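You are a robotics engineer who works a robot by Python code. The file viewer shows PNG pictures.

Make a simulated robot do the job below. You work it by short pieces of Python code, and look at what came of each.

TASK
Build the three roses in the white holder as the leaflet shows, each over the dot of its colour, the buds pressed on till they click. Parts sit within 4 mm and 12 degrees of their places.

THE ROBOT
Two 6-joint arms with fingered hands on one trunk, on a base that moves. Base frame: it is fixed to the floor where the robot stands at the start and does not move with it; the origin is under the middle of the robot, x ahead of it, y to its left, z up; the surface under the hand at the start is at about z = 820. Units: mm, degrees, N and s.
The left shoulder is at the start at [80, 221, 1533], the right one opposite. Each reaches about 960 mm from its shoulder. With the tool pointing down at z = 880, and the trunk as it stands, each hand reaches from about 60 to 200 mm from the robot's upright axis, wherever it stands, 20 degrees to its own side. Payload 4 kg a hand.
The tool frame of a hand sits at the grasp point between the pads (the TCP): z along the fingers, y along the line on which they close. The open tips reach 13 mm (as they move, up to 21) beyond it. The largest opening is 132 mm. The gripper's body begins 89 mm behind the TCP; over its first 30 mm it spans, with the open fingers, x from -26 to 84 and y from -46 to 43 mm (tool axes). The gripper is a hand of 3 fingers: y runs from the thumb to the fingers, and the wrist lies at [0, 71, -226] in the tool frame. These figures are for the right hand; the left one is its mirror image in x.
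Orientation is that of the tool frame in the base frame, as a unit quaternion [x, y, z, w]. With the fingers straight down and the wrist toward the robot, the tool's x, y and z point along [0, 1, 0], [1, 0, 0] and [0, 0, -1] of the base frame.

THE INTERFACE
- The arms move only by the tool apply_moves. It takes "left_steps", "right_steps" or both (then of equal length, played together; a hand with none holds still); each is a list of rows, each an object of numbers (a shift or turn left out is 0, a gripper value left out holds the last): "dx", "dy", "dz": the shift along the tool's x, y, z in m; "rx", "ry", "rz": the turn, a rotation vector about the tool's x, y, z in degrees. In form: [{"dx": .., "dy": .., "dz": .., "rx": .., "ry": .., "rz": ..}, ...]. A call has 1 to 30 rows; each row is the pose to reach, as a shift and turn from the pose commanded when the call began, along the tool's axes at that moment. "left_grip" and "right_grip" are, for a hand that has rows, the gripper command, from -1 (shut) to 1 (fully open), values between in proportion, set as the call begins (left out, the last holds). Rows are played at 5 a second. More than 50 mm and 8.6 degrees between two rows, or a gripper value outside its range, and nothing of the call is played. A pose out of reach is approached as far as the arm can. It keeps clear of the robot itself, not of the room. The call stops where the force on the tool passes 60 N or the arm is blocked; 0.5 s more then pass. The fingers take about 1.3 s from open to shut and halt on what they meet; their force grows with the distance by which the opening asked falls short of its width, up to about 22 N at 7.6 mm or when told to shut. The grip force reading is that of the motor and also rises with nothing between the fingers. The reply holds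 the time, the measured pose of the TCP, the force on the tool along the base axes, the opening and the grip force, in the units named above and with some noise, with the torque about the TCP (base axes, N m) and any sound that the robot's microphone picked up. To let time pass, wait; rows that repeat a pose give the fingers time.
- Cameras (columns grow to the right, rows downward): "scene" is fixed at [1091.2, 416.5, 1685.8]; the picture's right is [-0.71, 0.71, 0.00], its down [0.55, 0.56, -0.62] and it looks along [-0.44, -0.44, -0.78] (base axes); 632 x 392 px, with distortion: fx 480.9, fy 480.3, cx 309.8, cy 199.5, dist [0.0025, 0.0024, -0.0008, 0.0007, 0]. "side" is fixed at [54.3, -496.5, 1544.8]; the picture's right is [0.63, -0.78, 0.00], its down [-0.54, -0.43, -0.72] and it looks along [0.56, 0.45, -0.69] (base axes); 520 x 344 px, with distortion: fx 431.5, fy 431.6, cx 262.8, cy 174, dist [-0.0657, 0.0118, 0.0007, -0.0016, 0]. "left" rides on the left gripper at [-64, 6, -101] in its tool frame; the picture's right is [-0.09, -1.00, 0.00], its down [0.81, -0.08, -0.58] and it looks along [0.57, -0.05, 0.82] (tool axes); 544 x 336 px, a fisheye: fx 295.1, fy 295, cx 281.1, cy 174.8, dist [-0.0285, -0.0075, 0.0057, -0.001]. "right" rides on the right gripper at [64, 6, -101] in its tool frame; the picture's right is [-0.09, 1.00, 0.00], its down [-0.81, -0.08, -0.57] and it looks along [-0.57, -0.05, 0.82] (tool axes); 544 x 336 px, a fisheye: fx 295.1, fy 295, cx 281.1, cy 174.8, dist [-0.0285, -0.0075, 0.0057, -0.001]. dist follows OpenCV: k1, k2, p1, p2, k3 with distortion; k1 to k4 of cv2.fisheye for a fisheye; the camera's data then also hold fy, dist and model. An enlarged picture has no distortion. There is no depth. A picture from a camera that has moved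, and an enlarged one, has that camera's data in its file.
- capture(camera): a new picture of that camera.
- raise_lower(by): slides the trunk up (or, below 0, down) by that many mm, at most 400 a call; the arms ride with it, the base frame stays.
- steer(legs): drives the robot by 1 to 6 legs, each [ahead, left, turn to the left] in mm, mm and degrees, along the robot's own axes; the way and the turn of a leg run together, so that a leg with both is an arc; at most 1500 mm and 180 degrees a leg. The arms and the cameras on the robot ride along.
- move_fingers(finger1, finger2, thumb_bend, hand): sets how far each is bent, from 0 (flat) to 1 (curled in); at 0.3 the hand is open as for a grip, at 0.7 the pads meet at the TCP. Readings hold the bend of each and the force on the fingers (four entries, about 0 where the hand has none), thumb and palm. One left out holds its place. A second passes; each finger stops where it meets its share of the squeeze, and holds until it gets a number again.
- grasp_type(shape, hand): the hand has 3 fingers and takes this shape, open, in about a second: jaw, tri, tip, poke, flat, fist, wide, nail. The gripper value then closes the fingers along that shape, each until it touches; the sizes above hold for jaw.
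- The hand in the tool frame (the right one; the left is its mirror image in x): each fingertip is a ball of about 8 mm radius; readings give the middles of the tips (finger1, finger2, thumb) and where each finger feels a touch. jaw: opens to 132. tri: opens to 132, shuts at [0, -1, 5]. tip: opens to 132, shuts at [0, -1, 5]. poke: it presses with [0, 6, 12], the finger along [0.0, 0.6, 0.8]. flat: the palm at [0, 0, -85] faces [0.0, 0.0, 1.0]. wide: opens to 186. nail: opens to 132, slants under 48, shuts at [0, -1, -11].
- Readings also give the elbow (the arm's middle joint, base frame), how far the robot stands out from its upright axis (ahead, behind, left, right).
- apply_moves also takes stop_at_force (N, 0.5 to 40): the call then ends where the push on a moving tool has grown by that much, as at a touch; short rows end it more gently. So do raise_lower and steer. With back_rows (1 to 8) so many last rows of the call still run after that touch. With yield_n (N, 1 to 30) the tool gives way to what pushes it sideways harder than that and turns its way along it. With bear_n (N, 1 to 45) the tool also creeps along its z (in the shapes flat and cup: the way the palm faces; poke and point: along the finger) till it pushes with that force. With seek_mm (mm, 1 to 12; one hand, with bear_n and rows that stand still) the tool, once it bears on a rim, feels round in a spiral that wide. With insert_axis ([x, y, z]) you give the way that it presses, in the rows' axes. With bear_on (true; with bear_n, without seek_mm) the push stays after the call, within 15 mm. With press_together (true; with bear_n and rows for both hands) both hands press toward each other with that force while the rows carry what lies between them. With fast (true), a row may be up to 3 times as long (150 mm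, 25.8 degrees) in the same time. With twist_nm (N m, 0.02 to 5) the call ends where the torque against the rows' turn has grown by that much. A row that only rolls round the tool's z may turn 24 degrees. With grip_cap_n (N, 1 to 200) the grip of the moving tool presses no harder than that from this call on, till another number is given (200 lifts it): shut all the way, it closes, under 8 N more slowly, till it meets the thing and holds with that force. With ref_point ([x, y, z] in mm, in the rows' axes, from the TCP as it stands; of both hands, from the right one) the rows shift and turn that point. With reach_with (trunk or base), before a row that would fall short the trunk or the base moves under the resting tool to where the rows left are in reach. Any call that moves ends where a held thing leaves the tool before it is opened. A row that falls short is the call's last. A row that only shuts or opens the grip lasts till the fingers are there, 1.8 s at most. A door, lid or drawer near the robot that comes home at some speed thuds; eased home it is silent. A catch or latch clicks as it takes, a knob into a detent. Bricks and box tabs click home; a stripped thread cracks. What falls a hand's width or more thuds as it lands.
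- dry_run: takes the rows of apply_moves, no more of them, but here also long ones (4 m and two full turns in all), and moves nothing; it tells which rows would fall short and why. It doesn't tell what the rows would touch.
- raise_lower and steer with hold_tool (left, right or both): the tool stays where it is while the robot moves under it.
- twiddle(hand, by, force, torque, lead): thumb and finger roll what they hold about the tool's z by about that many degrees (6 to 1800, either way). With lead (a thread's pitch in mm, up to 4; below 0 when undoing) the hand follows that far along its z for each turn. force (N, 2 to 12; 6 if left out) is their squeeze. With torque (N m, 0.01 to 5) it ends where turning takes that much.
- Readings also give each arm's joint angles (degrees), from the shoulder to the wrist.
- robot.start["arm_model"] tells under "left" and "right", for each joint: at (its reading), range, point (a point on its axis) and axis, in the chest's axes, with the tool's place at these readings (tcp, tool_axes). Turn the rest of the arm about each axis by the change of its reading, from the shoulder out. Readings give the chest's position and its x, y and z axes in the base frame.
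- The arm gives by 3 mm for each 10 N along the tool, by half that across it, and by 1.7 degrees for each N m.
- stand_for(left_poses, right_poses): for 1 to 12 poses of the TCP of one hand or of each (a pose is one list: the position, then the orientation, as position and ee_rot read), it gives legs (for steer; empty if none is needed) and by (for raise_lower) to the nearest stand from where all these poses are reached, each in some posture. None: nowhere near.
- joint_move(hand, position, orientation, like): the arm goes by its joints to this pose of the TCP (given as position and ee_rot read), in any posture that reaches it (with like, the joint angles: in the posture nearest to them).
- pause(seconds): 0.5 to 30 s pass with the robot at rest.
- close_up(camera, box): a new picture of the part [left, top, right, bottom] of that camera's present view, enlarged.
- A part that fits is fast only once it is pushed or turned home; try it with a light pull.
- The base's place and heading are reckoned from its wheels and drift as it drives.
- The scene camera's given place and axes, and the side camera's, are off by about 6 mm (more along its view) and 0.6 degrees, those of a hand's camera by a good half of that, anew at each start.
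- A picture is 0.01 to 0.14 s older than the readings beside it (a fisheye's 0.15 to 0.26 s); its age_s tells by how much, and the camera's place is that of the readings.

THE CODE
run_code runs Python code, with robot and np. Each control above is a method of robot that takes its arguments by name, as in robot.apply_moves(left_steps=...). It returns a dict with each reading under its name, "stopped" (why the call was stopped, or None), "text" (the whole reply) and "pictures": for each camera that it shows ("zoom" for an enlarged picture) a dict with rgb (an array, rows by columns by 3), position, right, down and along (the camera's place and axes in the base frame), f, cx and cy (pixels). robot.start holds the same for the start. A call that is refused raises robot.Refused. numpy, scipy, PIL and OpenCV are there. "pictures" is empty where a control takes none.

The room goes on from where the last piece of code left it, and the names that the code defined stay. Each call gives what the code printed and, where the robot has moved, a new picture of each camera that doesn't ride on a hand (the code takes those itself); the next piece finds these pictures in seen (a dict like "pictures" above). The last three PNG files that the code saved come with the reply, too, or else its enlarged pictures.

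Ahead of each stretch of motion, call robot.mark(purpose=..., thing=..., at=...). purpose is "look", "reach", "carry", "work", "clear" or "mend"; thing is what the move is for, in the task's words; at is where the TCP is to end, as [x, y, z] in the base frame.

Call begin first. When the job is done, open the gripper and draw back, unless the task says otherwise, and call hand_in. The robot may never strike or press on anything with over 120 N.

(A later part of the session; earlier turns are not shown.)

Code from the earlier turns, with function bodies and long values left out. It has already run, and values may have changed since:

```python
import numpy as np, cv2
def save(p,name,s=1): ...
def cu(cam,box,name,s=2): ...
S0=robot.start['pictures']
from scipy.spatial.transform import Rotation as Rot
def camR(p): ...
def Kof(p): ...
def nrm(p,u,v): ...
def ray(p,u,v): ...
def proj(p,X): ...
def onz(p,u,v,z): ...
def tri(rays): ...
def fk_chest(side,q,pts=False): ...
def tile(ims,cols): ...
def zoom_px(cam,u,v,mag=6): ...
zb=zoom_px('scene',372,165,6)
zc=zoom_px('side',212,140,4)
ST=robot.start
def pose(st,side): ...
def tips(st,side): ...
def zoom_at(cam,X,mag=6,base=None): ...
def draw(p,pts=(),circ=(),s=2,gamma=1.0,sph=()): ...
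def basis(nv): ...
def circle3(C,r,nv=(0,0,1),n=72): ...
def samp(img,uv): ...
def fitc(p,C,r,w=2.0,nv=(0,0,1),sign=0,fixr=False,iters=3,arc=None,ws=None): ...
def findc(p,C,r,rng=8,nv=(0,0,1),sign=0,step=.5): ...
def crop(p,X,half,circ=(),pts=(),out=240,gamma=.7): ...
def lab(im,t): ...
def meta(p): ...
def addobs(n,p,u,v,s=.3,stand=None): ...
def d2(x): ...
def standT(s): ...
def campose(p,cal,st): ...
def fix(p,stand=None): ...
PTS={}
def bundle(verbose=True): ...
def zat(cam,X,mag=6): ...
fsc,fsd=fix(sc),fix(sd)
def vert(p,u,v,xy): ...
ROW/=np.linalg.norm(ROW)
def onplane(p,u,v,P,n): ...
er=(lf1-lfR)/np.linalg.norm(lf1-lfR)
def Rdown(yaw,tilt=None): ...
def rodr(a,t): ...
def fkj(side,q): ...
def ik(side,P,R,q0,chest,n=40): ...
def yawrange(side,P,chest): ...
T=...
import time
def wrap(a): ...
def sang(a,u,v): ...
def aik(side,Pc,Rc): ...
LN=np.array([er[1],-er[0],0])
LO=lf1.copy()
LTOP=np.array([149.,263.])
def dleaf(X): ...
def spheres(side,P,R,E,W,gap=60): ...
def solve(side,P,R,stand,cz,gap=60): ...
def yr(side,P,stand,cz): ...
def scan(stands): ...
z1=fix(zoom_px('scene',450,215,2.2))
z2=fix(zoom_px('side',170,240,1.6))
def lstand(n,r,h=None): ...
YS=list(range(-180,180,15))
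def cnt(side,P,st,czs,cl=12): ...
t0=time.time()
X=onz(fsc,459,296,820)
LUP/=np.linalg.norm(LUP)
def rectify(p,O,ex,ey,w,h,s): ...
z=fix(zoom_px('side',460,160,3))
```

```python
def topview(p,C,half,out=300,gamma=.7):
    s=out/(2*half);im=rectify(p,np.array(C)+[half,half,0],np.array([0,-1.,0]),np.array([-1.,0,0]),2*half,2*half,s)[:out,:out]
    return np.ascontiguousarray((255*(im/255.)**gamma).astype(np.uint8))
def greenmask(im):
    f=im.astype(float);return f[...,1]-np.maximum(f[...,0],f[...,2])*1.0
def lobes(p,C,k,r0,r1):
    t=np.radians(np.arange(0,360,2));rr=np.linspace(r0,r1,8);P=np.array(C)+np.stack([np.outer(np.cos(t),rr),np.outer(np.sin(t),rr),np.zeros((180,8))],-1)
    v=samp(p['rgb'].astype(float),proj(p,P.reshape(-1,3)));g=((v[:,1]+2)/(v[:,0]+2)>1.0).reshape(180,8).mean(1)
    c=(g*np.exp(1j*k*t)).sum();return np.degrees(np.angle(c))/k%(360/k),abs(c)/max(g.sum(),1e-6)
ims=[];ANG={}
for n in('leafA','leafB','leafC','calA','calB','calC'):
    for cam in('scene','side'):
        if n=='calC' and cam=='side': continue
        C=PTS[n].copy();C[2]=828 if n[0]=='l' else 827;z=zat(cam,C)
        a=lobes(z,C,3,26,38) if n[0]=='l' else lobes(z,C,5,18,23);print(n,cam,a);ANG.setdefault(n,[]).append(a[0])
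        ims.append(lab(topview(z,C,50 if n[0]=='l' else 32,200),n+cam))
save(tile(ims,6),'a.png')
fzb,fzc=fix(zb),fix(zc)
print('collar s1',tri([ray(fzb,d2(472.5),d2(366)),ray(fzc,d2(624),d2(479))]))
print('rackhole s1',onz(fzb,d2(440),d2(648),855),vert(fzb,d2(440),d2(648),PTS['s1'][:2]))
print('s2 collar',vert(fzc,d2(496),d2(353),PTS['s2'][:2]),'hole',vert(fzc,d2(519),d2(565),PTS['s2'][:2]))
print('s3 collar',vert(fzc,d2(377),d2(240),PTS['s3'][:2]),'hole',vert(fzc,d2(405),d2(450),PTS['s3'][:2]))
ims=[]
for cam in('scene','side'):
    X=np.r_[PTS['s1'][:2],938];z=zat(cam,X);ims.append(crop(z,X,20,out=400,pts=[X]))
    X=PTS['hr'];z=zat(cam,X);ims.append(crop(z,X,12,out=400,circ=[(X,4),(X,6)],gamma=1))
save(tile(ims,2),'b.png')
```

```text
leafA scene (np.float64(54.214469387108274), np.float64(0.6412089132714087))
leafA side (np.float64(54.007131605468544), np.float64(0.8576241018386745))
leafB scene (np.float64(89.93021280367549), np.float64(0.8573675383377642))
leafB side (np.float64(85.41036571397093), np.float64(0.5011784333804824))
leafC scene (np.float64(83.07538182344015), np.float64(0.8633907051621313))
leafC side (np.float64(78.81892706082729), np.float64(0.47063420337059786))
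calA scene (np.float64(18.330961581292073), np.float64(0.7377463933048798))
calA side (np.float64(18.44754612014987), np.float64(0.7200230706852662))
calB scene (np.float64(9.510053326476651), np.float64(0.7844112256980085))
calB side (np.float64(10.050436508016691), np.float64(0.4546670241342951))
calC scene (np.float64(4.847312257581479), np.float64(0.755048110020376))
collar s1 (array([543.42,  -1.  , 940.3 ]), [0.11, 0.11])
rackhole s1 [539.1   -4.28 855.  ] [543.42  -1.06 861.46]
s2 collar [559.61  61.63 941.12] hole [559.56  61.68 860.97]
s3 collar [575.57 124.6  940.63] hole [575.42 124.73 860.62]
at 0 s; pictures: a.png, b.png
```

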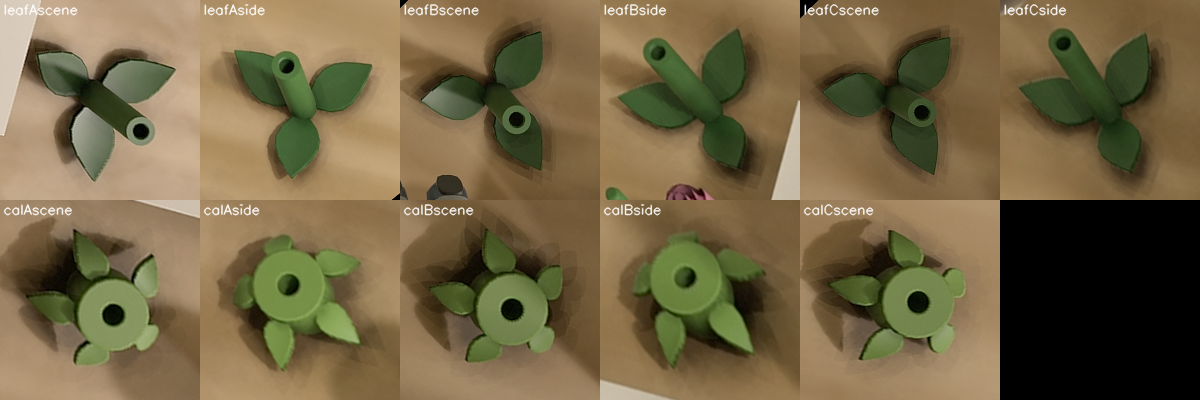

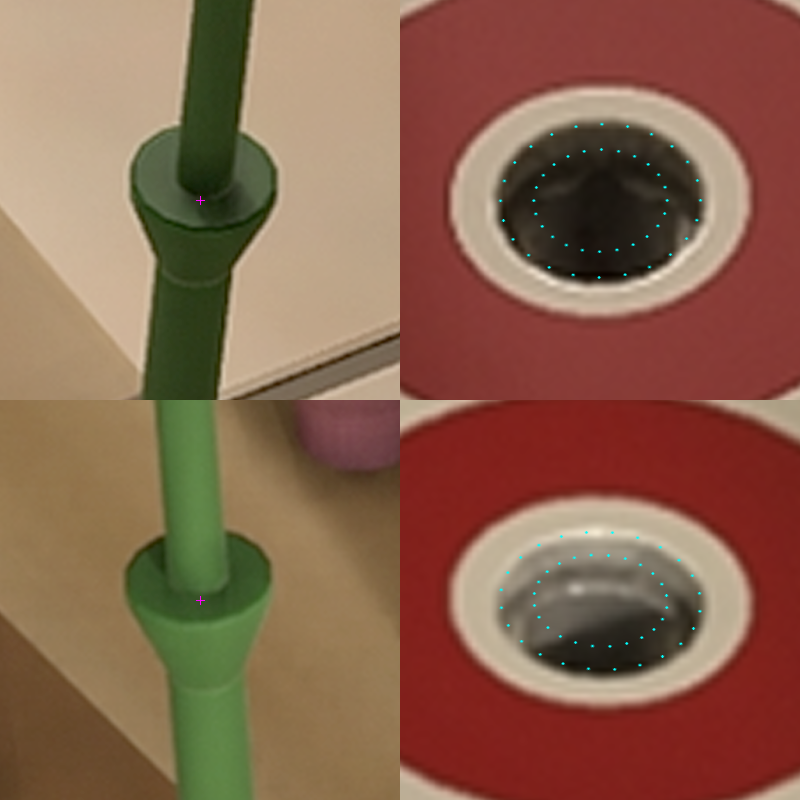

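```python
LAST=dict(ST);LOG=[]
def yawof(R): return np.degrees(np.arctan2(R[1,1],R[0,1]))
def cur(side): return pose(LAST,side)
def took(r):
    LAST.update({k:v for k,v in r.items() if k!='pictures'});LOG.append({k:v for k,v in r.items() if k!='pictures'});return r
def brief(r,side):
    p,R=pose(r,side);t=np.degrees(np.arccos(np.clip(-R[2,2],-1,1)))
    print(side,'t',r['t'],'stop:',r['stopped'],'| p',p,'yaw %.1f tilt %.2f'%(yawof(R),t),'F',r[side+'_force'],'gap',r[side+'_finger_gap'],'grip',r[side+'_gripper_force'],'ff',r[side+'_finger forces'],'q',r[side+'_joint angles'],'cz',r['chest position'][2])
    for l in r['text'].split('\n'):
        k=l.split(':')[0]
        if not(k in ST or k=='t'): print('   >',l)
KY=5.5
def curve(W,rad):
    W=[np.array(w,float)*[1,1,1,KY] for w in W];out=[W[0]];rad=np.broadcast_to(rad,len(W))
    def seg(a,b): n=max(2,int(np.linalg.norm(b-a)));out.extend(np.linspace(a,b,n)[1:])
    for i in range(1,len(W)-1):
        a,b=W[i]-W[i-1],W[i+1]-W[i];la,lb=np.linalg.norm(a),np.linalg.norm(b)
        ra=min(rad[i],la*(.95 if i==1 else .5));rb=min(rad[i],lb*(.95 if i==len(W)-2 else .5))
        A,B=W[i]-a/la*ra,W[i]+b/lb*rb;seg(out[-1],A)
        t=np.linspace(0,1,max(3,int(ra+rb)))[1:,None];out.extend((1-t)**2*A+2*t*(1-t)*W[i]+t*t*B)
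    seg(out[-1],W[-1]);return np.array(out)
def timed(C,vmax=42,acc=12,v0=None,v1=None,n=None):
    d=np.diff(C,axis=0);ds=np.maximum(np.linalg.norm(d[:,:3],axis=1),np.abs(d[:,3]))+1e-6;s=np.r_[0,np.cumsum(ds)];L=s[-1]
    g=np.linspace(0,L,600);m=(g[1:]+g[:-1])/2
    v=np.minimum(vmax,np.minimum(np.sqrt(2*(v0 or acc)*m+4),np.sqrt(2*(v1 or acc*.6)*(L-m)+2)));t=np.r_[0,np.cumsum(np.diff(g)/v)]
    N=max(int(np.ceil(t[-1])),1) if n is None else n;si=np.interp(np.arange(1,N+1)/N*t[-1],t,g)
    return np.stack([np.interp(si,s,C[:,k]) for k in range(4)],1)/[1,1,1,KY],si/L
def path(side,W,rad=40,start=None,**kw):
    """W: list of (x,y,z,yaw); returns list of (P,R)"""
    p,R=start or cur(side);y0=yawof(R);y0=W[0][3]+wrap(y0-W[0][3]);tv=Rot.from_matrix(Rdown(y0).T@R).as_rotvec()
    Q,f=timed(curve([np.r_[p,y0]]+list(W),rad if np.isscalar(rad) else [0]+list(rad)),**kw)
    return [(q[:3],Rdown(q[3])@Rot.from_rotvec(tv*(1-fi)).as_matrix()) for q,fi in zip(Q,f)]
def rows(side,PS,start=None):
    p,R=start or cur(side);o=[]
    for P,Rr in PS:
        d=R.T@(P-p)/1000;v=np.degrees(Rot.from_matrix(R.T@Rr).as_rotvec());o.append(dict(zip(('dx','dy','dz','rx','ry','rz'),map(float,np.r_[d,v]))))
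    return o
def nowstand(): return tuple(LAST['robot x, y, heading']),LAST['chest position'][2]
def check(side,PS,stand=None,cz=None,gap=60,show=False):
    st,c=nowstand();st=stand or st;c=cz or c;qs=[];mg=[];cl=[]
    for P,R in PS:
        s=solve(side,P,R,st,c+3,gap)
        if s is None: qs.append(np.full(7,np.nan));mg.append(-99);cl.append(999)
        else: qs.append(s[0]);mg.append(s[1]);cl.append(s[2])
        if show: print(P.round(),round(yawof(R)),qs[-1].round(),round(mg[-1]),round(cl[-1]))
    qs=np.array(qs);dq=np.nanmax(np.abs(np.diff(qs,axis=0))) if len(qs)>1 else 0
    print(side,'rows',len(PS),'joint margin %.0f@%d'%(min(mg),np.argmin(mg)),'leaflet %.0f@%d'%(min(cl),np.argmin(cl)),'max dq %.0f'%dq,'end q',qs[-1].round())
    return min(mg),min(cl),dq
def gcmd(gap): return float(np.clip(gap/66-1,-1,1))
def pad(a,n): return a+[a[-1]]*(n-len(a))
def move(left=None,right=None,lg=None,rg=None,quiet=False,**kw):
    n=max(len(x) for x in(left,right) if x);a={}
    if left: a['left_steps']=rows('left',pad(left,n))
    if right: a['right_steps']=rows('right',pad(right,n))
    if lg is not None: a['left_grip']=gcmd(lg)
    if rg is not None: a['right_grip']=gcmd(rg)
    r=took(robot.apply_moves(**a,**kw))
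    if not quiet:
        if left: brief(r,'left')
        if right: brief(r,'right')
    return r
def dry(left=None,right=None):
    n=max(len(x) for x in(left,right) if x);a={}
    if left: a['left_steps']=rows('left',pad(left,n))
    if right: a['right_steps']=rows('right',pad(right,n))
    print('dry:',robot.dry_run(**a)['text'])
NS=(365,-105,10);CZ=1580
sl=(cur('left')[0]+[0,0,47],cur('left')[1]);sr=(cur('right')[0]+[0,0,47],cur('right')[1])
PL=path('left',[(543.5,-3,1050,95)],start=sl);PR=path('right',[(525,-365,960,-75)],start=sr)
check('left',PL,cz=CZ,show=True);check('right',PR,cz=CZ,gap=100,show=True)
for f in np.linspace(0,1,6):
    st=tuple(np.array(NS)*f);print(st,[ (s[0].round(),round(s[1])) if s else None for s in(solve('left',*PL[-1],st,CZ),solve('right',*PR[-1],st,CZ))])
```

```text
[ 726.  217. 1049.] 1 [  -0.   37.    0.   54.    0. -104.    2.] 11 301
[ 719.  209. 1049.] 5 [  -1.   37.    0.   55.    1. -105.    7.] 10 293
[ 708.  196. 1049.] 11 [  -3.   36.    0.   57.    4. -107.   14.] 8 280
[ 693.  178. 1049.] 18 [  -5.   35.    0.   58.    7. -109.   24.] 6 267
[ 679.  161. 1049.] 26 [  -6.   35.    0.   60.   11. -110.   34.] 5 255
[ 664.  143. 1050.] 33 [  -8.   34.    0.   61.   15. -111.   44.] 4 245
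[ 649.  125. 1050.] 41 [  -9.   33.    0.   63.   19. -110.   54.] 5 238
[ 635.  108. 1050.] 48 [ -10.   31.    0.   65.   23. -109.   64.] 6 233
[ 620.   90. 1050.] 56 [ -11.   30.    0.   68.   27. -107.   73.] 8 231
[ 606.   72. 1050.] 63 [ -12.   28.    0.   71.   30. -105.   82.] 10 230
[ 591.   55. 1050.] 71 [ -14.   25.    0.   74.   33. -101.   90.] 14 233
[ 577.   38. 1050.] 78 [-15.  23.   0.  78.  35. -98.  98.] 17 237
[ 565.   24. 1050.] 84 [-16.  21.   0.  81.  36. -94. 105.] 21 242
[ 556.   13. 1050.] 88 [-17.  19.   0.  84.  36. -91. 110.] 24 244
[ 550.    4. 1050.] 92 [-18.  17.   0.  86.  36. -88. 113.] 27 245
[ 545.   -1. 1050.] 94 [-18.  16.   0.  87.  36. -86. 116.] 29 247
[ 544.   -3. 1050.] 95 [-18.  16.   0.  87.  36. -86. 117.] 29 247
left rows 17 joint margin 4@5 leaflet 230@9 max dq 10 end q [-18.  16.   0.  87.  36. -86. 117.]
[ 650. -273. 1031.] -1 [nan nan nan nan nan nan nan] -99 999
[ 645. -277. 1028.] -5 [   5.   53.    0.   20.   -1. -113.   -1.] 2 52
[ 636. -284. 1023.] -10 [   7.   49.    0.   28.    2. -117.    3.] -2 56
[ 624. -292. 1016.] -17 [   8.   44.    0.   34.    6. -119.    9.] -4 61
[ 612. -301. 1009.] -24 [  10.   41.    0.   40.   10. -120.   15.] -5 66
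[ 600. -310. 1002.] -31 [  12.   38.    0.   44.   14. -120.   22.] -5 71
[ 588. -319.  996.] -38 [  14.   35.    0.   49.   18. -120.   28.] -5 77
[ 575. -328.  989.] -45 [  16.   32.    0.   52.   21. -119.   34.] -4 84
[ 563. -337.  982.] -53 [  18.   29.    0.   56.   24. -117.   39.] -2 91
[ 552. -345.  975.] -59 [  20.   27.    0.   59.   27. -116.   44.] -1 99
[ 543. -352.  970.] -65 [  22.   25.    0.   61.   29. -114.   48.] 1 106
[ 535. -357.  966.] -69 [  23.   23.    0.   62.   30. -113.   51.] 2 111
[ 530. -361.  963.] -72 [  24.   22.    0.   64.   31. -112.   53.] 3 115
[ 526. -364.  961.] -74 [  24.   21.    0.   64.   32. -111.   55.] 4 118
[ 525. -365.  960.] -75 [  25.   21.    0.   65.   32. -111.   55.] 4 119
right rows 15 joint margin -99@0 leaflet 52@1 max dq 8 end q [  25.   21.    0.   65.   32. -111.   55.]
(np.float64(0.0), np.float64(-0.0), np.float64(0.0)) [(array([-19.,  16.,   0.,  88.,  36., -86., 117.]), 29), (array([  25.,   21.,    0.,   65.,   32., -111.,   55.]), 4)]
(np.float64(73.0), np.float64(-21.0), np.float64(2.0)) [(array([-21.,   6.,   0., 101.,  36., -89., 119.]), 26), (array([  29.,    7.,    0.,   84.,   32., -117.,   56.]), -2)]
(np.float64(146.0), np.float64(-42.0), np.float64(4.0)) [(array([-24.,  -4.,   0., 113.,  36., -89., 120.]), 26), (array([  34.,   -5.,    0.,   98.,   31., -120.,   54.]), -5)]
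(np.float64(219.00000000000003), np.float64(-63.00000000000001), np.float64(6.000000000000001)) [(array([-27., -15.,   0., 122.,  36., -88., 121.]), 25), (array([  42.,  -17.,    0.,  109.,   28., -122.,   48.]), -7)]
(np.float64(292.0), np.float64(-84.0), np.float64(8.0)) [(array([-30., -26.,   0., 130.,  35., -85., 120.]), 17), (array([  53.,  -28.,    0.,  116.,   22., -123.,   36.]), -8)]
(np.float64(365.0), np.float64(-105.0), np.float64(10.0)) [(array([-34., -38.,   0., 137.,  35., -79., 119.]), 10), (array([  75.,  -37.,    0.,  121.,    8., -123.,   12.]), -8)]
at 0 s; pictures: none, as the robot has not moved
```

```python
PR=path('right',[(590,-170,1020,-62),(543.5,-1.1,1045,-85)],rad=120)
check('right',PR,gap=100,show=True);dry(right=PR)
for side,P,y in [('right',(543.5,-1,938),-85),('right',(610,-180,1010),-85),('right',(610,-180,938),-85),('left',(559,62,1045),105),('left',(635,-89,938),105),('left',(635,-89,938),115),('left',(575,125,1045),105),('left',(661,3,938),105),('right',(552,-295,845),-60),('right',(610,-180,1050),-100)]:
    print(side,P,y,solve(side,P,Rdown(y),(0,0,0),1536))
```

```text
[ 651. -269.  986.] -1 [nan nan nan nan nan nan nan] -99 999
[ 648. -264.  988.] -5 [   4.   52.    0.   23.    0. -116.    0.] -1 33
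[ 642. -255.  991.] -10 [   4.   48.    0.   32.    4. -120.    7.] -5 41
[ 635. -244.  995.] -17 [   4.   44.    0.   40.   10. -123.   15.] -8 52
[ 628. -232.  999.] -24 [   4.   41.    0.   46.   16. -125.   25.] -10 62
[ 621. -220. 1003.] -31 [   3.   38.    0.   52.   22. -125.   35.] -10 72
[ 613. -208. 1007.] -39 [   3.   35.    0.   58.   27. -124.   45.] -9 84
[ 606. -195. 1011.] -46 [   2.   32.    0.   64.   32. -123.   54.] -8 97
[ 598. -178. 1016.] -53 [   1.   29.    0.   69.   36. -120.   64.] -5 113
[ 588. -154. 1021.] -60 [  -1.   26.    0.   75.   39. -117.   74.] -2 132
[ 577. -121. 1027.] -68 [  -4.   23.    0.   80.   41. -112.   85.] 3 155
[ 567.  -86. 1032.] -73 [  -8.   21.    0.   84.   42. -108.   94.] 7 177
[ 559.  -56. 1037.] -77 [ -11.   20.    0.   87.   42. -104.  100.] 11 195
[ 552.  -33. 1040.] -81 [ -14.   19.    0.   88.   41. -101.  105.] 14 209
[ 548.  -16. 1043.] -83 [-16.  19.   0.  89.  40. -99. 109.] 16 220
[ 545.   -6. 1044.] -84 [-17.  19.   0.  90.  40. -97. 111.] 18 227
[ 544.   -1. 1045.] -85 [-18.  19.   0.  90.  39. -97. 112.] 18 229
right rows 17 joint margin -99@0 leaflet 33@1 max dq 10 end q [-18.  19.   0.  90.  39. -97. 112.]
dry: right hand would fall short: row 2, 3, 4, 5, 6, 7, 8, 9, 10, 11, 12, 13, 14, 15, 16, 17 (row 2: joint 5 at its end (1 is at the shoulder); short by 7.0 mm and 3.0 degrees; another posture of the arm reaches the last pose; with reach_with the robot looks for a place from which the rows are in reach)
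right fingertips at the last pose, as now bent (base frame): [[559.0, -73.0, 1041.0], [535.0, -75.0, 1041.0], [534.0, 74.0, 1042.0]]
right (543.5, -1, 938) -85 (array([-17.68,  17.4 ,   0.  ,  74.24,  39.23, -83.31, 100.96]), np.float64(31.685184439965596), np.float64(182.91114319023694))
right (610, -180, 1010) -85 (array([   3.19,   24.89,    0.  ,   74.99,   40.76, -102.97,   90.31]), np.float64(12.03124818678846), np.float64(124.08682826383526))
right (610, -180, 938) -85 (array([  3.19,  25.44,   0.  ,  62.1 ,  39.6 , -93.53,  82.28]), np.float64(21.471963678487782), np.float64(88.59593318386072))
left (559, 62, 1045) 105 (array([-11.16,  15.17,   0.  ,  95.35,  35.26, -90.35, 122.94]), np.float64(24.652522081720946), np.float64(251.78157388553535))
left (635, -89, 938) 105 (array([-24.3 ,  37.4 ,   0.  ,  42.02,  36.26, -57.43, 115.4 ]), np.float64(40.020637419478504), np.float64(91.23745649454638))
left (635, -89, 938) 115 (array([-25.16,  34.98,   0.  ,  46.28,  31.13, -53.01, 127.5 ]), np.float64(44.28303475649355), np.float64(86.4589760545546))
left (575, 125, 1045) 105 (array([ -3.33,  16.35,   0.  ,  93.67,  37.73, -94.32, 116.74]), np.float64(20.678871972290125), np.float64(277.7369119555193))
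left (661, 3, 938) 105 (array([-14.93,  35.61,   0.  ,  45.17,  38.31, -64.11, 107.93]), np.float64(43.16937587048827), np.float64(98.59627095157077))
right (552, -295, 845) -60 (array([ 15.02,  29.81,   0.  ,  38.56,  27.3 , -98.25,  41.7 ]), np.float64(16.748755674400726), np.float64(59.84400743999652))
right (610, -180, 1050) -100 (array([  3.21,  22.77,   0.  ,  85.  ,  40.32, -99.46, 106.77]), np.float64(15.54289578620444), np.float64(147.45924293401006))
at 0 s; pictures: scene, side
```

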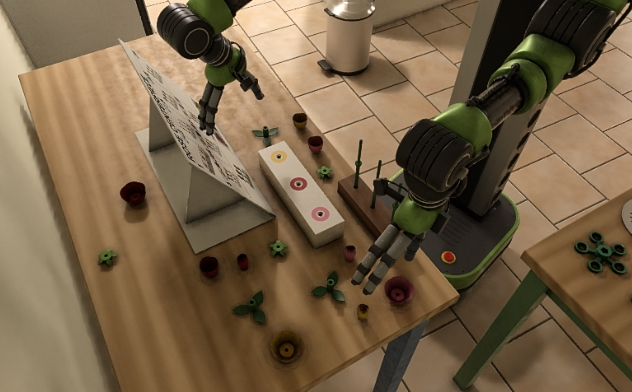

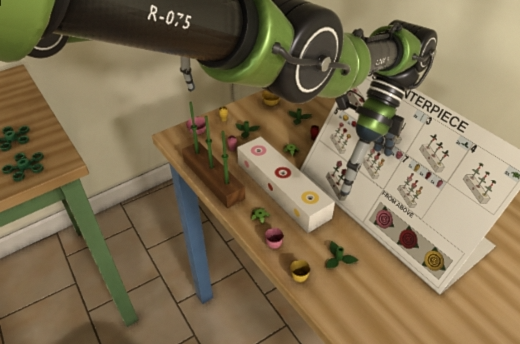

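```python
def solve(side,P,R,stand,cz,gap=60,full=False):
    Q=Rot.from_euler('z',stand[2],degrees=True).as_matrix();c=np.array([stand[0],stand[1],cz-6.5])+Q@[4,0,0]
    so=[o for o in aik(side,Q.T@(np.array(P,float)-c),Q.T@R) if o[0][5]<0]
    if not so: return None
    q,E,W,mg=so[0];C,r=spheres(side,np.array(P,float),R,Q@E+c,Q@W+c,gap)
    if full: return q,Q@E+c,Q@W+c,C,r
    return q,mg,(dleaf(C)-r).min()
def relax(side,PS,lim=-110,stand=None,cz=None,ramp=True):
    st,c=nowstand();st=stand or st;c=cz or c;V=[]
    for P,R in PS:
        R0=R
        for _ in range(8):
            s=solve(side,P,R,st,c+3,full=True)
            if s is None or s[0][5]>=lim-.2: break
            f=s[2]-s[1];h=R@np.array([0,-.638,.77]);a=np.cross(h,f);a/=np.linalg.norm(a)
            R=rodr(a,np.radians((lim-s[0][5])*.8))@R
        V.append(Rot.from_matrix(R@R0.T).as_rotvec())
    V=np.array(V)
    if len(V)>2:
        Vp=np.vstack([V[:1]*0,V,V[-1:]]);Vs=(Vp[:-2]+2*Vp[1:-1]+Vp[2:])/4;Vs[-1]=V[-1];V=Vs
    return [(P,Rot.from_rotvec(v).as_matrix()@R) for (P,R),v in zip(PS,V)]
def steps(side,PS,start=None):
    p,R=start or cur(side);a=b=0
    for P,Rr in PS:
        a=max(a,np.linalg.norm(P-p));b=max(b,np.degrees(Rot.from_matrix(R.T@Rr).magnitude()));p,R=P,Rr
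    return a,b
def plan(side,W,rad=40,gap=60,show=False,start=None,stand=None,cz=None,**kw):
    vm=kw.pop('vmax',42)
    for _ in range(6):
        PS=relax(side,path(side,W,rad,start=start,vmax=vm,**kw),stand=stand,cz=cz);a,b=steps(side,PS,start)
        if a<49 and b<8.4: break
        vm*=.92
    check(side,PS,gap=gap,show=show,stand=stand,cz=cz);return PS
PR=plan('right',[(590,-170,1020,-62),(543.5,-1.1,1045,-85)],rad=120,gap=100,show=True);dry(right=PR)
```

```text
[ 651. -269.  986.] -2 [   4.   41.    0.   46.   -2. -120.   -3.] -5 32
[ 647. -263.  988.] -6 [   4.   27.    0.   70.    1. -115.    1.] 0 47
[ 642. -255.  991.] -13 [   4.   21.    0.   80.    5. -110.    8.] 5 60
[ 637. -247.  994.] -21 [   4.   20.    0.   82.    9. -110.   16.] 5 68
[ 632. -239.  997.] -29 [   4.   19.    0.   84.   13. -110.   23.] 5 74
[ 627. -231.  999.] -36 [   4.   18.    0.   85.   17. -110.   30.] 5 80
[ 623. -223. 1002.] -42 [   4.   18.    0.   85.   21. -110.   37.] 5 87
[ 618. -215. 1005.] -48 [   3.   18.    0.   86.   25. -110.   44.] 5 93
[ 613. -207. 1008.] -52 [   3.   18.    0.   86.   29. -110.   51.] 5 100
[ 607. -198. 1010.] -57 [   3.   19.    0.   86.   32. -110.   57.] 5 107
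[ 602. -187. 1013.] -60 [   2.   19.    0.   86.   35. -110.   63.] 5 115
[ 596. -174. 1017.] -64 [   2.   19.    0.   86.   37. -110.   69.] 5 124
[ 590. -157. 1020.] -67 [   0.   20.    0.   86.   39. -110.   75.] 5 135
[ 582. -137. 1024.] -69 [  -2.   21.    0.   85.   41. -110.   82.] 5 147
[ 574. -112. 1028.] -71 [  -5.   21.    0.   85.   42. -110.   88.] 5 162
[ 567.  -86. 1032.] -74 [  -8.   21.    0.   85.   42. -108.   94.] 7 177
[ 560.  -60. 1036.] -77 [ -11.   21.    0.   87.   42. -105.  100.] 10 193
[ 553.  -36. 1040.] -80 [ -13.   20.    0.   89.   41. -102.  105.] 13 208
[ 548.  -18. 1043.] -83 [ -16.   20.    0.   90.   40. -100.  109.] 15 219
[ 545.   -6. 1044.] -84 [-17.  19.   0.  90.  40. -98. 111.] 17 226
[ 544.   -1. 1045.] -85 [-18.  19.   0.  91.  39. -97. 112.] 18 229
right rows 21 joint margin -5@0 leaflet 32@0 max dq 25 end q [-18.  19.   0.  91.  39. -97. 112.]
dry: right hand would fall short: row 1, 2, 3, 4, 5, 6, 7, 8, 9, 10, 11, 12, 13, 14, 15, 16, 17, 18, 19, 20, 21 (row 1: joint 5 at its end (1 is at the shoulder); short by 4.0 mm and 7.0 degrees; another posture of the arm reaches the last pose; with reach_with the robot looks for a place from which the rows are in reach)
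right fingertips at the last pose, as now bent (base frame): [[559.0, -73.0, 1041.0], [535.0, -75.0, 1041.0], [534.0, 74.0, 1042.0]]
at 0 s; pictures: scene, side
```

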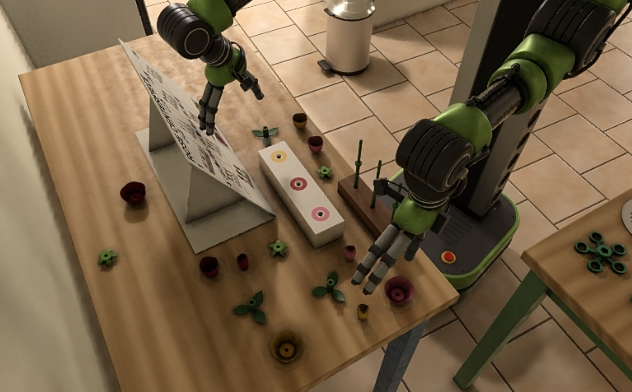

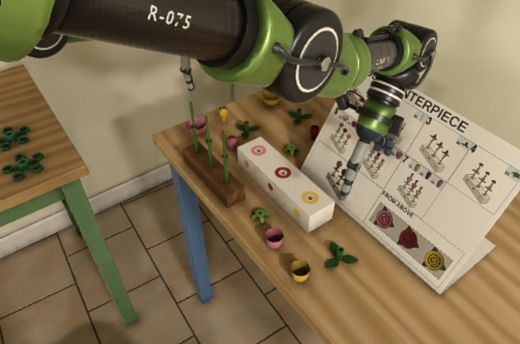

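```python
def fkw(side,q,stand,cz):
    Q=Rot.from_euler('z',stand[2],degrees=True).as_matrix();c=np.array([stand[0],stand[1],cz-6.5])+Q@[4,0,0]
    p,R,_,_=fkj(side,q);U,_,Vt=np.linalg.svd(R);return Q@p+c,Q@U@Vt
def jdense(side,A,B,qa=None,n=80):
    st,c=nowstand();c+=3
    qa=solve(side,*A,st,c)[0] if qa is None else np.array(qa,float);qb=solve(side,*B,st,c)[0]
    pa,Ra=fkw(side,qa,st,c);pb,Rb=fkw(side,qb,st,c);va=Rot.from_matrix(A[1]@Ra.T).as_rotvec();vb=Rot.from_matrix(B[1]@Rb.T).as_rotvec();o=[]
    for f in np.linspace(0,1,n):
        p,R=fkw(side,qa+(qb-qa)*f,st,c);o.append((p+(A[0]-pa)*(1-f)+(B[0]-pb)*f,Rot.from_rotvec(va*(1-f)+vb*f).as_matrix()@R))
    return o
def retime(D,vmax=42,acc=12,v1=None,n=None):
    P=np.array([d[0] for d in D]);RR=Rot.from_matrix([d[1] for d in D]);da=np.degrees((RR[:-1].inv()*RR[1:]).magnitude())*KY
    s=np.r_[0,np.cumsum(np.maximum(np.linalg.norm(np.diff(P,axis=0),axis=1),da)+1e-6)];L=s[-1];g=np.linspace(0,L,600);m=(g[1:]+g[:-1])/2
    v=np.minimum(vmax,np.minimum(np.sqrt(2*acc*m+4),np.sqrt(2*(v1 or acc*.6)*(L-m)+2)));t=np.r_[0,np.cumsum(np.diff(g)/v)]
    N=n or int(np.ceil(t[-1]));si=np.clip(np.interp(np.arange(1,N+1)/N*t[-1],t,g),0,L)
    from scipy.spatial.transform import Slerp
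    return list(zip(np.stack([np.interp(si,s,P[:,k]) for k in range(3)],1),Slerp(s,RR)(si).as_matrix()))
PR=retime(jdense('right',cur('right'),(np.array([543.5,-1.1,1045]),Rdown(-85)),LAST['right_joint angles']))
check('right',PR,gap=100,show=True);print(steps('right',PR),[round(np.degrees(np.arccos(-R[2,2]))) for P,R in PR]);dry(right=PR)
```

```text
[ 655. -269.  985.] -1 [nan nan nan nan nan nan nan] -99 999
[ 661. -262.  983.] -4 [   3.   54.    0.   19.   -1. -111.    1.] 4 21
[ 669. -250.  982.] -8 [   2.   51.    0.   26.    1. -112.    7.] 3 18
[ 677. -234.  981.] -14 [   0.   48.    0.   32.    4. -111.   16.] 4 16
[ 682. -216.  982.] -21 [  -1.   45.    0.   38.    8. -110.   25.] 5 17
[ 682. -198.  984.] -28 [  -3.   42.    0.   44.   11. -109.   34.] 6 23
[ 679. -177.  988.] -36 [  -5.   39.    0.   50.   14. -108.   43.] 7 34
[ 672. -156.  992.] -43 [  -6.   37.    0.   56.   18. -107.   53.] 8 49
[ 661. -133.  997.] -51 [  -8.   34.    0.   61.   21. -105.   62.] 10 68
[ 646. -109. 1003.] -59 [ -10.   31.    0.   67.   25. -104.   72.] 11 91
[ 628.  -84. 1011.] -66 [ -12.   28.    0.   73.   28. -102.   81.] 13 118
[ 606.  -60. 1019.] -72 [ -14.   26.    0.   78.   31. -101.   90.] 14 147
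[ 586.  -39. 1027.] -77 [ -15.   23.    0.   82.   34. -100.   98.] 15 173
[ 569.  -23. 1034.] -80 [-16.  22.   0.  86.  36. -99. 104.] 16 196
[ 556.  -11. 1040.] -83 [-17.  20.   0.  88.  38. -98. 109.] 17 213
[ 547.   -4. 1043.] -84 [-17.  20.   0.  90.  39. -98. 111.] 17 225
[ 544.   -1. 1045.] -85 [-18.  19.   0.  91.  39. -97. 112.] 18 229
right rows 17 joint margin -99@0 leaflet 16@3 max dq 10 end q [-18.  19.   0.  91.  39. -97. 112.]
code23:20: RuntimeWarning: invalid value encountered in arccos
  check('right',PR,gap=100,show=True);print(steps('right',PR),[round(np.degrees(np.arccos(-R[2,2]))) for P,R in PR]);dry(right=PR)
Traceback (most recent call last):
  File "code23", line 20, in <module>
    check('right',PR,gap=100,show=True);print(steps('right',PR),[round(np.degrees(np.arccos(-R[2,2]))) for P,R in PR]);dry(right=PR)
                                                                 ~~~~~^^^^^^^^^^^^^^^^^^^^^^^^^^^^^^^^
ValueError: cannot convert float NaN to integer
at 0 s; pictures: none, as the robot has not moved
```

```python
ZT=820.8
CYL={}  # name:(x,y,r,ztop)
for n in('leafA','leafB','leafC'): CYL[n]=(*PTS[n][:2],7,852);CYL[n+'_']=(*PTS[n][:2],42,833)
for n in('calA','calB','calC'): CYL[n]=(*PTS[n][:2],26,835)
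for n in('outP','outY','outR'): CYL[n]=(*PTS[n][:2],30,853)
for n,xy in dict(inY=(463,-258),inP=(497,-171),inR=(893,-82)).items(): CYL[n]=(*xy,20,857)
for n,xy in dict(budP=(670,99),budY=(752,204),budR=(840,-42)).items(): CYL[n]=(*xy,12,861)
for n in('s1','s2','s3'): CYL[n]=(*PTS[n][:2],4,1008)
def dbox(X,C,e,hl,hw,zt):
    d=X[:,:2]-C[:2];a=np.maximum(np.abs(d@e[:2])-hl,0);b=np.maximum(np.abs(d@[e[1],-e[0]])-hw,0);return np.sqrt(a*a+b*b+np.maximum(X[:,2]-zt,0)**2)
def dobs(X,skip=()):
    o={'leaflet':dleaf(X),'holder':dbox(X,PTS['hr'],ROW,136,36,877),'rack':dbox(X,PTS['s2'],ROW,100,27,861)}
    for n,(x,y,r,zt) in CYL.items():
        if n.rstrip('_') not in skip: o[n]=np.hypot(np.maximum(np.hypot(X[:,0]-x,X[:,1]-y)-r,0),np.maximum(X[:,2]-zt,0))
    return o
def clear(side,PS,gap=60,skip=(),held=None,stand=None,cz=None):
    st,c=nowstand();st=stand or st;c=cz or c;best={}
    for i,(P,R) in enumerate(PS):
        s=solve(side,P,R,st,c+3,gap[i] if np.ndim(gap) else gap,full=True)
        C,r=(s[3],s[4]) if s else spheres(side,P,R,P+R@[0,71,-226],P+R@[0,71,-226],60)
        if held: C=np.vstack([C,[P+R@np.array(h[0],float) for h in held]]);r=np.r_[r,[h[1] for h in held]]
        for n,d in dobs(C,skip).items():
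            m=(d-r).min()
            if m<best.get(n,(1e9,))[0]: best[n]=(round(float(m)),i)
    return sorted(best.items(),key=lambda kv:kv[1][0])[:4]
def jbez(side,A,B,qa,dq,n=60):
    st,c=nowstand();c+=3;qa=np.array(qa,float);qb=solve(side,*B,st,c)[0]
    pa,Ra=fkw(side,qa,st,c);pb,Rb=fkw(side,qb,st,c);va=Rot.from_matrix(A[1]@Ra.T).as_rotvec();vb=Rot.from_matrix(B[1]@Rb.T).as_rotvec();o=[]
    for f in np.linspace(0,1,n):
        p,R=fkw(side,qa+(qb-qa)*f+np.array(dq)*4*f*(1-f),st,c);o.append((p+(A[0]-pa)*(1-f)+(B[0]-pb)*f,Rot.from_rotvec(va*(1-f)+vb*f).as_matrix()@R))
    return o
tiltof=lambda R:np.degrees(np.arccos(np.clip(-R[2,2],-1,1)))
for dq in([0,-6,0,8,0,-3,0],[0,-8,0,12,0,-4,0],[-3,-8,0,12,0,-4,0],[0,-9,0,10,3,-3,5]):
    PR=retime(jbez('right',cur('right'),(np.array([543.5,-1.1,1045]),Rdown(-85)),LAST['right_joint angles'],dq))
    print(dq,clear('right',PR,np.linspace(132,40,len(PR))),steps('right',PR),max(tiltof(R) for P,R in PR))
PR=retime(jbez('right',cur('right'),(np.array([543.5,-1.1,1045]),Rdown(-85)),LAST['right_joint angles'],[0,-8,0,12,0,-4,0]))
check('right',PR,gap=100,show=True);dry(right=PR)
```

```text
[0, -6, 0, 8, 0, -3, 0] [('s1', (6, 12)), ('leaflet', (12, 1)), ('s2', (37, 14)), ('holder', (65, 5))] (np.float64(30.494107444976922), np.float64(7.402968071930272)) 17.07209626080701
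[0, -8, 0, 12, 0, -4, 0] [('s1', (5, 12)), ('leaflet', (12, 1)), ('s2', (38, 15)), ('holder', (66, 4))] (np.float64(29.839640490499434), np.float64(7.439965092203581)) 17.774009382112574
[-3, -8, 0, 12, 0, -4, 0] [('s1', (0, 11)), ('leaflet', (13, 1)), ('s2', (36, 14)), ('holder', (66, 4))] (np.float64(25.427004158991974), np.float64(7.442497334918964)) 17.728276998084752
[0, -9, 0, 10, 3, -3, 5] [('s1', (-3, 12)), ('leaflet', (13, 1)), ('s2', (38, 15)), ('holder', (51, 5))] (np.float64(31.06551448787558), np.float64(7.263136473331976)) 14.280077347341285
[ 654. -269.  984.] -1 [nan nan nan nan nan nan nan] -99 999
[ 657. -262.  979.] -4 [   3.   52.    0.   23.   -1. -113.    1.] 2 23
[ 660. -250.  975.] -8 [   2.   48.    0.   32.    1. -114.    7.] 1 22
[ 660. -234.  971.] -14 [   0.   43.    0.   41.    4. -114.   16.] 1 25
[ 657. -216.  971.] -21 [  -1.   38.    0.   49.    8. -114.   25.] 1 33
[ 651. -198.  974.] -28 [  -3.   35.    0.   56.   11. -113.   35.] 2 45
[ 642. -178.  978.] -35 [  -5.   31.    0.   63.   15. -112.   44.] 3 61
[ 631. -158.  985.] -43 [  -7.   28.    0.   69.   18. -111.   54.] 4 80
[ 618. -136.  992.] -51 [  -9.   25.    0.   74.   22. -109.   64.] 6 101
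[ 604. -113. 1001.] -58 [ -10.   23.    0.   79.   25. -107.   73.] 8 124
[ 590.  -88. 1010.] -66 [ -12.   22.    0.   83.   29. -105.   83.] 10 148
[ 576.  -64. 1019.] -72 [ -14.   21.    0.   86.   32. -103.   92.] 12 172
[ 564.  -43. 1028.] -77 [ -15.   20.    0.   88.   35. -101.   99.] 14 191
[ 556.  -26. 1035.] -80 [ -16.   20.    0.   89.   37. -100.  105.] 15 207
[ 549.  -13. 1040.] -83 [-17.  19.   0.  90.  38. -99. 109.] 16 219
[ 545.   -5. 1043.] -84 [-18.  19.   0.  90.  39. -98. 111.] 17 226
[ 544.   -1. 1045.] -85 [-18.  19.   0.  91.  39. -97. 112.] 18 229
right rows 17 joint margin -99@0 leaflet 22@2 max dq 10 end q [-18.  19.   0.  91.  39. -97. 112.]
dry: every row is in reach
right fingertips at the last pose, as now bent (base frame): [[559.0, -73.0, 1041.0], [535.0, -75.0, 1041.0], [534.0, 74.0, 1042.0]]
at 0 s; pictures: scene, side
```

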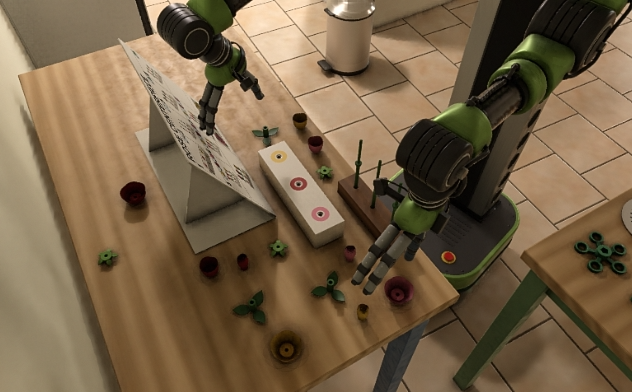

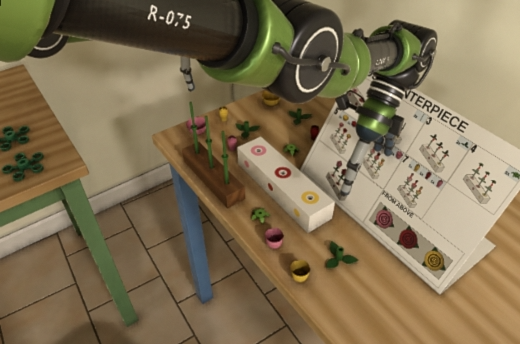

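```python
D=jbez('right',cur('right'),(np.array([543.5,-1.1,1042]),Rdown(-85)),LAST['right_joint angles'],[0,-8,0,12,0,-4,0])
fs=np.linspace(0,1,len(D));bump=24*np.sin(np.pi*np.clip((fs-.3)/.7,0,1)**1.6)
D=[(P+[0,0,b],R) for (P,R),b in zip(D,bump)];PR=retime(D)
gp=np.maximum(34,132-np.arange(1,len(PR)+1)*15.)
print(clear('right',PR,gp),steps('right',PR));check('right',PR[1:]);dry(right=PR)
assert min(v[0] for k,v in clear('right',PR,gp))>12
robot.mark(purpose='reach',thing='first stem',at=[543.5,-1.1,1042])
r=move(right=PR,rg=34)
print(r['right_fingertips'],r['robot x, y, heading'],list(r['pictures']))
HP={}
def hcap(side):
    p=robot.capture(camera=side)['pictures'][side];p['cam']=side;HP[side]=fix(p);return HP[side]
h=hcap('right');p,R=cur('right');print('cam in tool',R.T@(h['raw']['position']-p),'start',pose(ST,'right')[1].T@(S0['right']['position']-pose(ST,'right')[0]))
save(draw(h,pts=[PTS['s1'],PTS['s2'],PTS['calA'],PTS['hr']],sph=[(t,8) for t in tips(LAST,'right')],gamma=.75),'a.png')
```

```text
[('s1', (19, 13)), ('leaflet', (22, 1)), ('s2', (39, 16)), ('holder', (71, 4))] (np.float64(30.48144056101509), np.float64(7.438111947236431))
right rows 16 joint margin 1@2 leaflet 38@1 max dq 10 end q [-18.  19.   0.  90.  39. -97. 112.]
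dry: every row is in reach
right fingertips at the last pose, as now bent (base frame): [[559.0, -73.0, 1038.0], [535.0, -75.0, 1038.0], [534.0, 74.0, 1039.0]]
right t 4.5 stop: None | p [ 541.8   -0.3 1042.2] yaw -85.0 tilt 0.41 F [-0.8, -0.6, 0.2] gap 34.7 grip 0.2 ff [0.1, 0.0, 0.0, 0.0, 0.0, 0.1] q [-17.9, 18.0, 0.0, 92.1, 39.0, -97.1, 112.3] cz 1532.4
   > right joints allow a turn about the tool's z of: [60.0, -30.0]
[[11.4, 25.6, 5.3], [-12.1, 25.3, 5.4], [-0.3, -25.9, 3.7]] [-0.3, -0.3, -0.1] []
cam in tool [  64.17    6.95 -102.3 ] start [  64.54    7.86 -100.12]
at 5 s; pictures: scene, side, a.png
```

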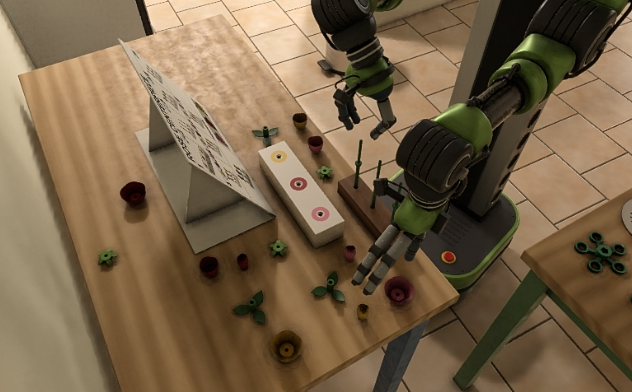

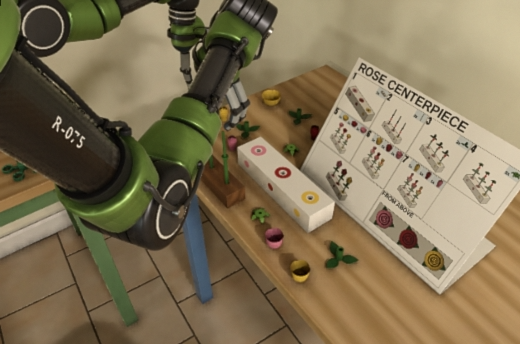

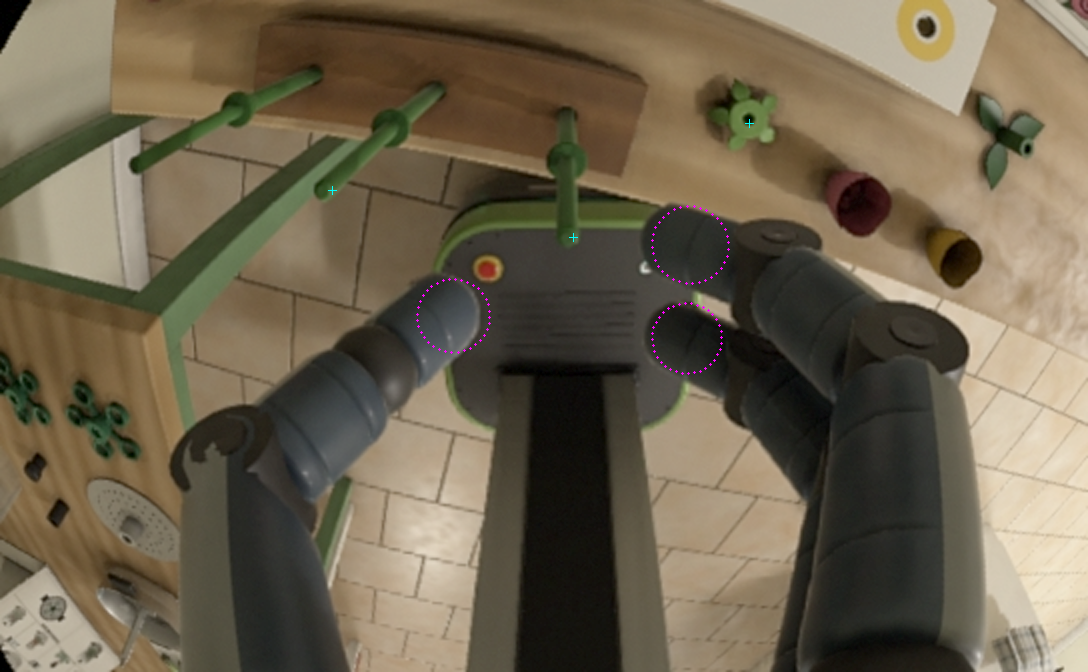

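```python
S_=[];C_=[]
for i in range(4):
    r=took(robot.pause(seconds=.5));p,R=cur('right');h=hcap('right')
    print(p,np.degrees(Rot.from_matrix(Rdown(-85).T@R).as_rotvec()),'cam',h['raw']['position'],h['raw']['along']*100,h['raw']['right']*100,r['right_joint angles'],r['chest position'])
z=zat('scene',cur('right')[0]+[0,0,10],5);save(draw(z,sph=[(t,8) for t in tips(LAST,'right')],pts=[PTS['s1']],gamma=.7),'a.png')
z=zat('side',cur('right')[0]+[0,0,10],5);save(draw(z,sph=[(t,8) for t in tips(LAST,'right')],pts=[PTS['s1']],gamma=.7),'b.png')
z=fix(zoom_px('side',370,120,4));save(z,'c.png',2)
```

```text
[ 541.6   -0.3 1042.2] [-0.24  0.33 -0.04] cam [ 605.6   -1.1 1144.8] [-57.03   0.26 -82.15] [  -0.55 -100.      0.06] [-17.9, 18.0, 0.0, 92.1, 39.0, -97.1, 112.3] [4.7, 0.2, 1532.4]
[ 541.7   -0.3 1042.2] [-0.24  0.33 -0.04] cam [ 605.6   -1.2 1144.9] [-57.02   0.26 -82.16] [  -0.55 -100.      0.06] [-17.9, 18.0, 0.0, 92.1, 39.0, -97.1, 112.3] [4.6, 0.2, 1532.4]
[ 541.7   -0.3 1042.2] [-0.24  0.33 -0.04] cam [ 605.6   -1.1 1144.9] [-57.02   0.26 -82.16] [  -0.55 -100.      0.05] [-17.9, 18.0, 0.0, 92.1, 39.0, -97.1, 112.3] [4.6, 0.2, 1532.4]
[ 541.7   -0.3 1042.2] [-0.24  0.33 -0.04] cam [ 605.6   -1.1 1144.9] [-57.02   0.26 -82.16] [  -0.55 -100.      0.06] [-17.9, 18.0, 0.0, 92.1, 39.0, -97.1, 112.3] [4.7, 0.2, 1532.4]
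at 7 s; pictures: scene, side, a.png, b.png, c.png
```

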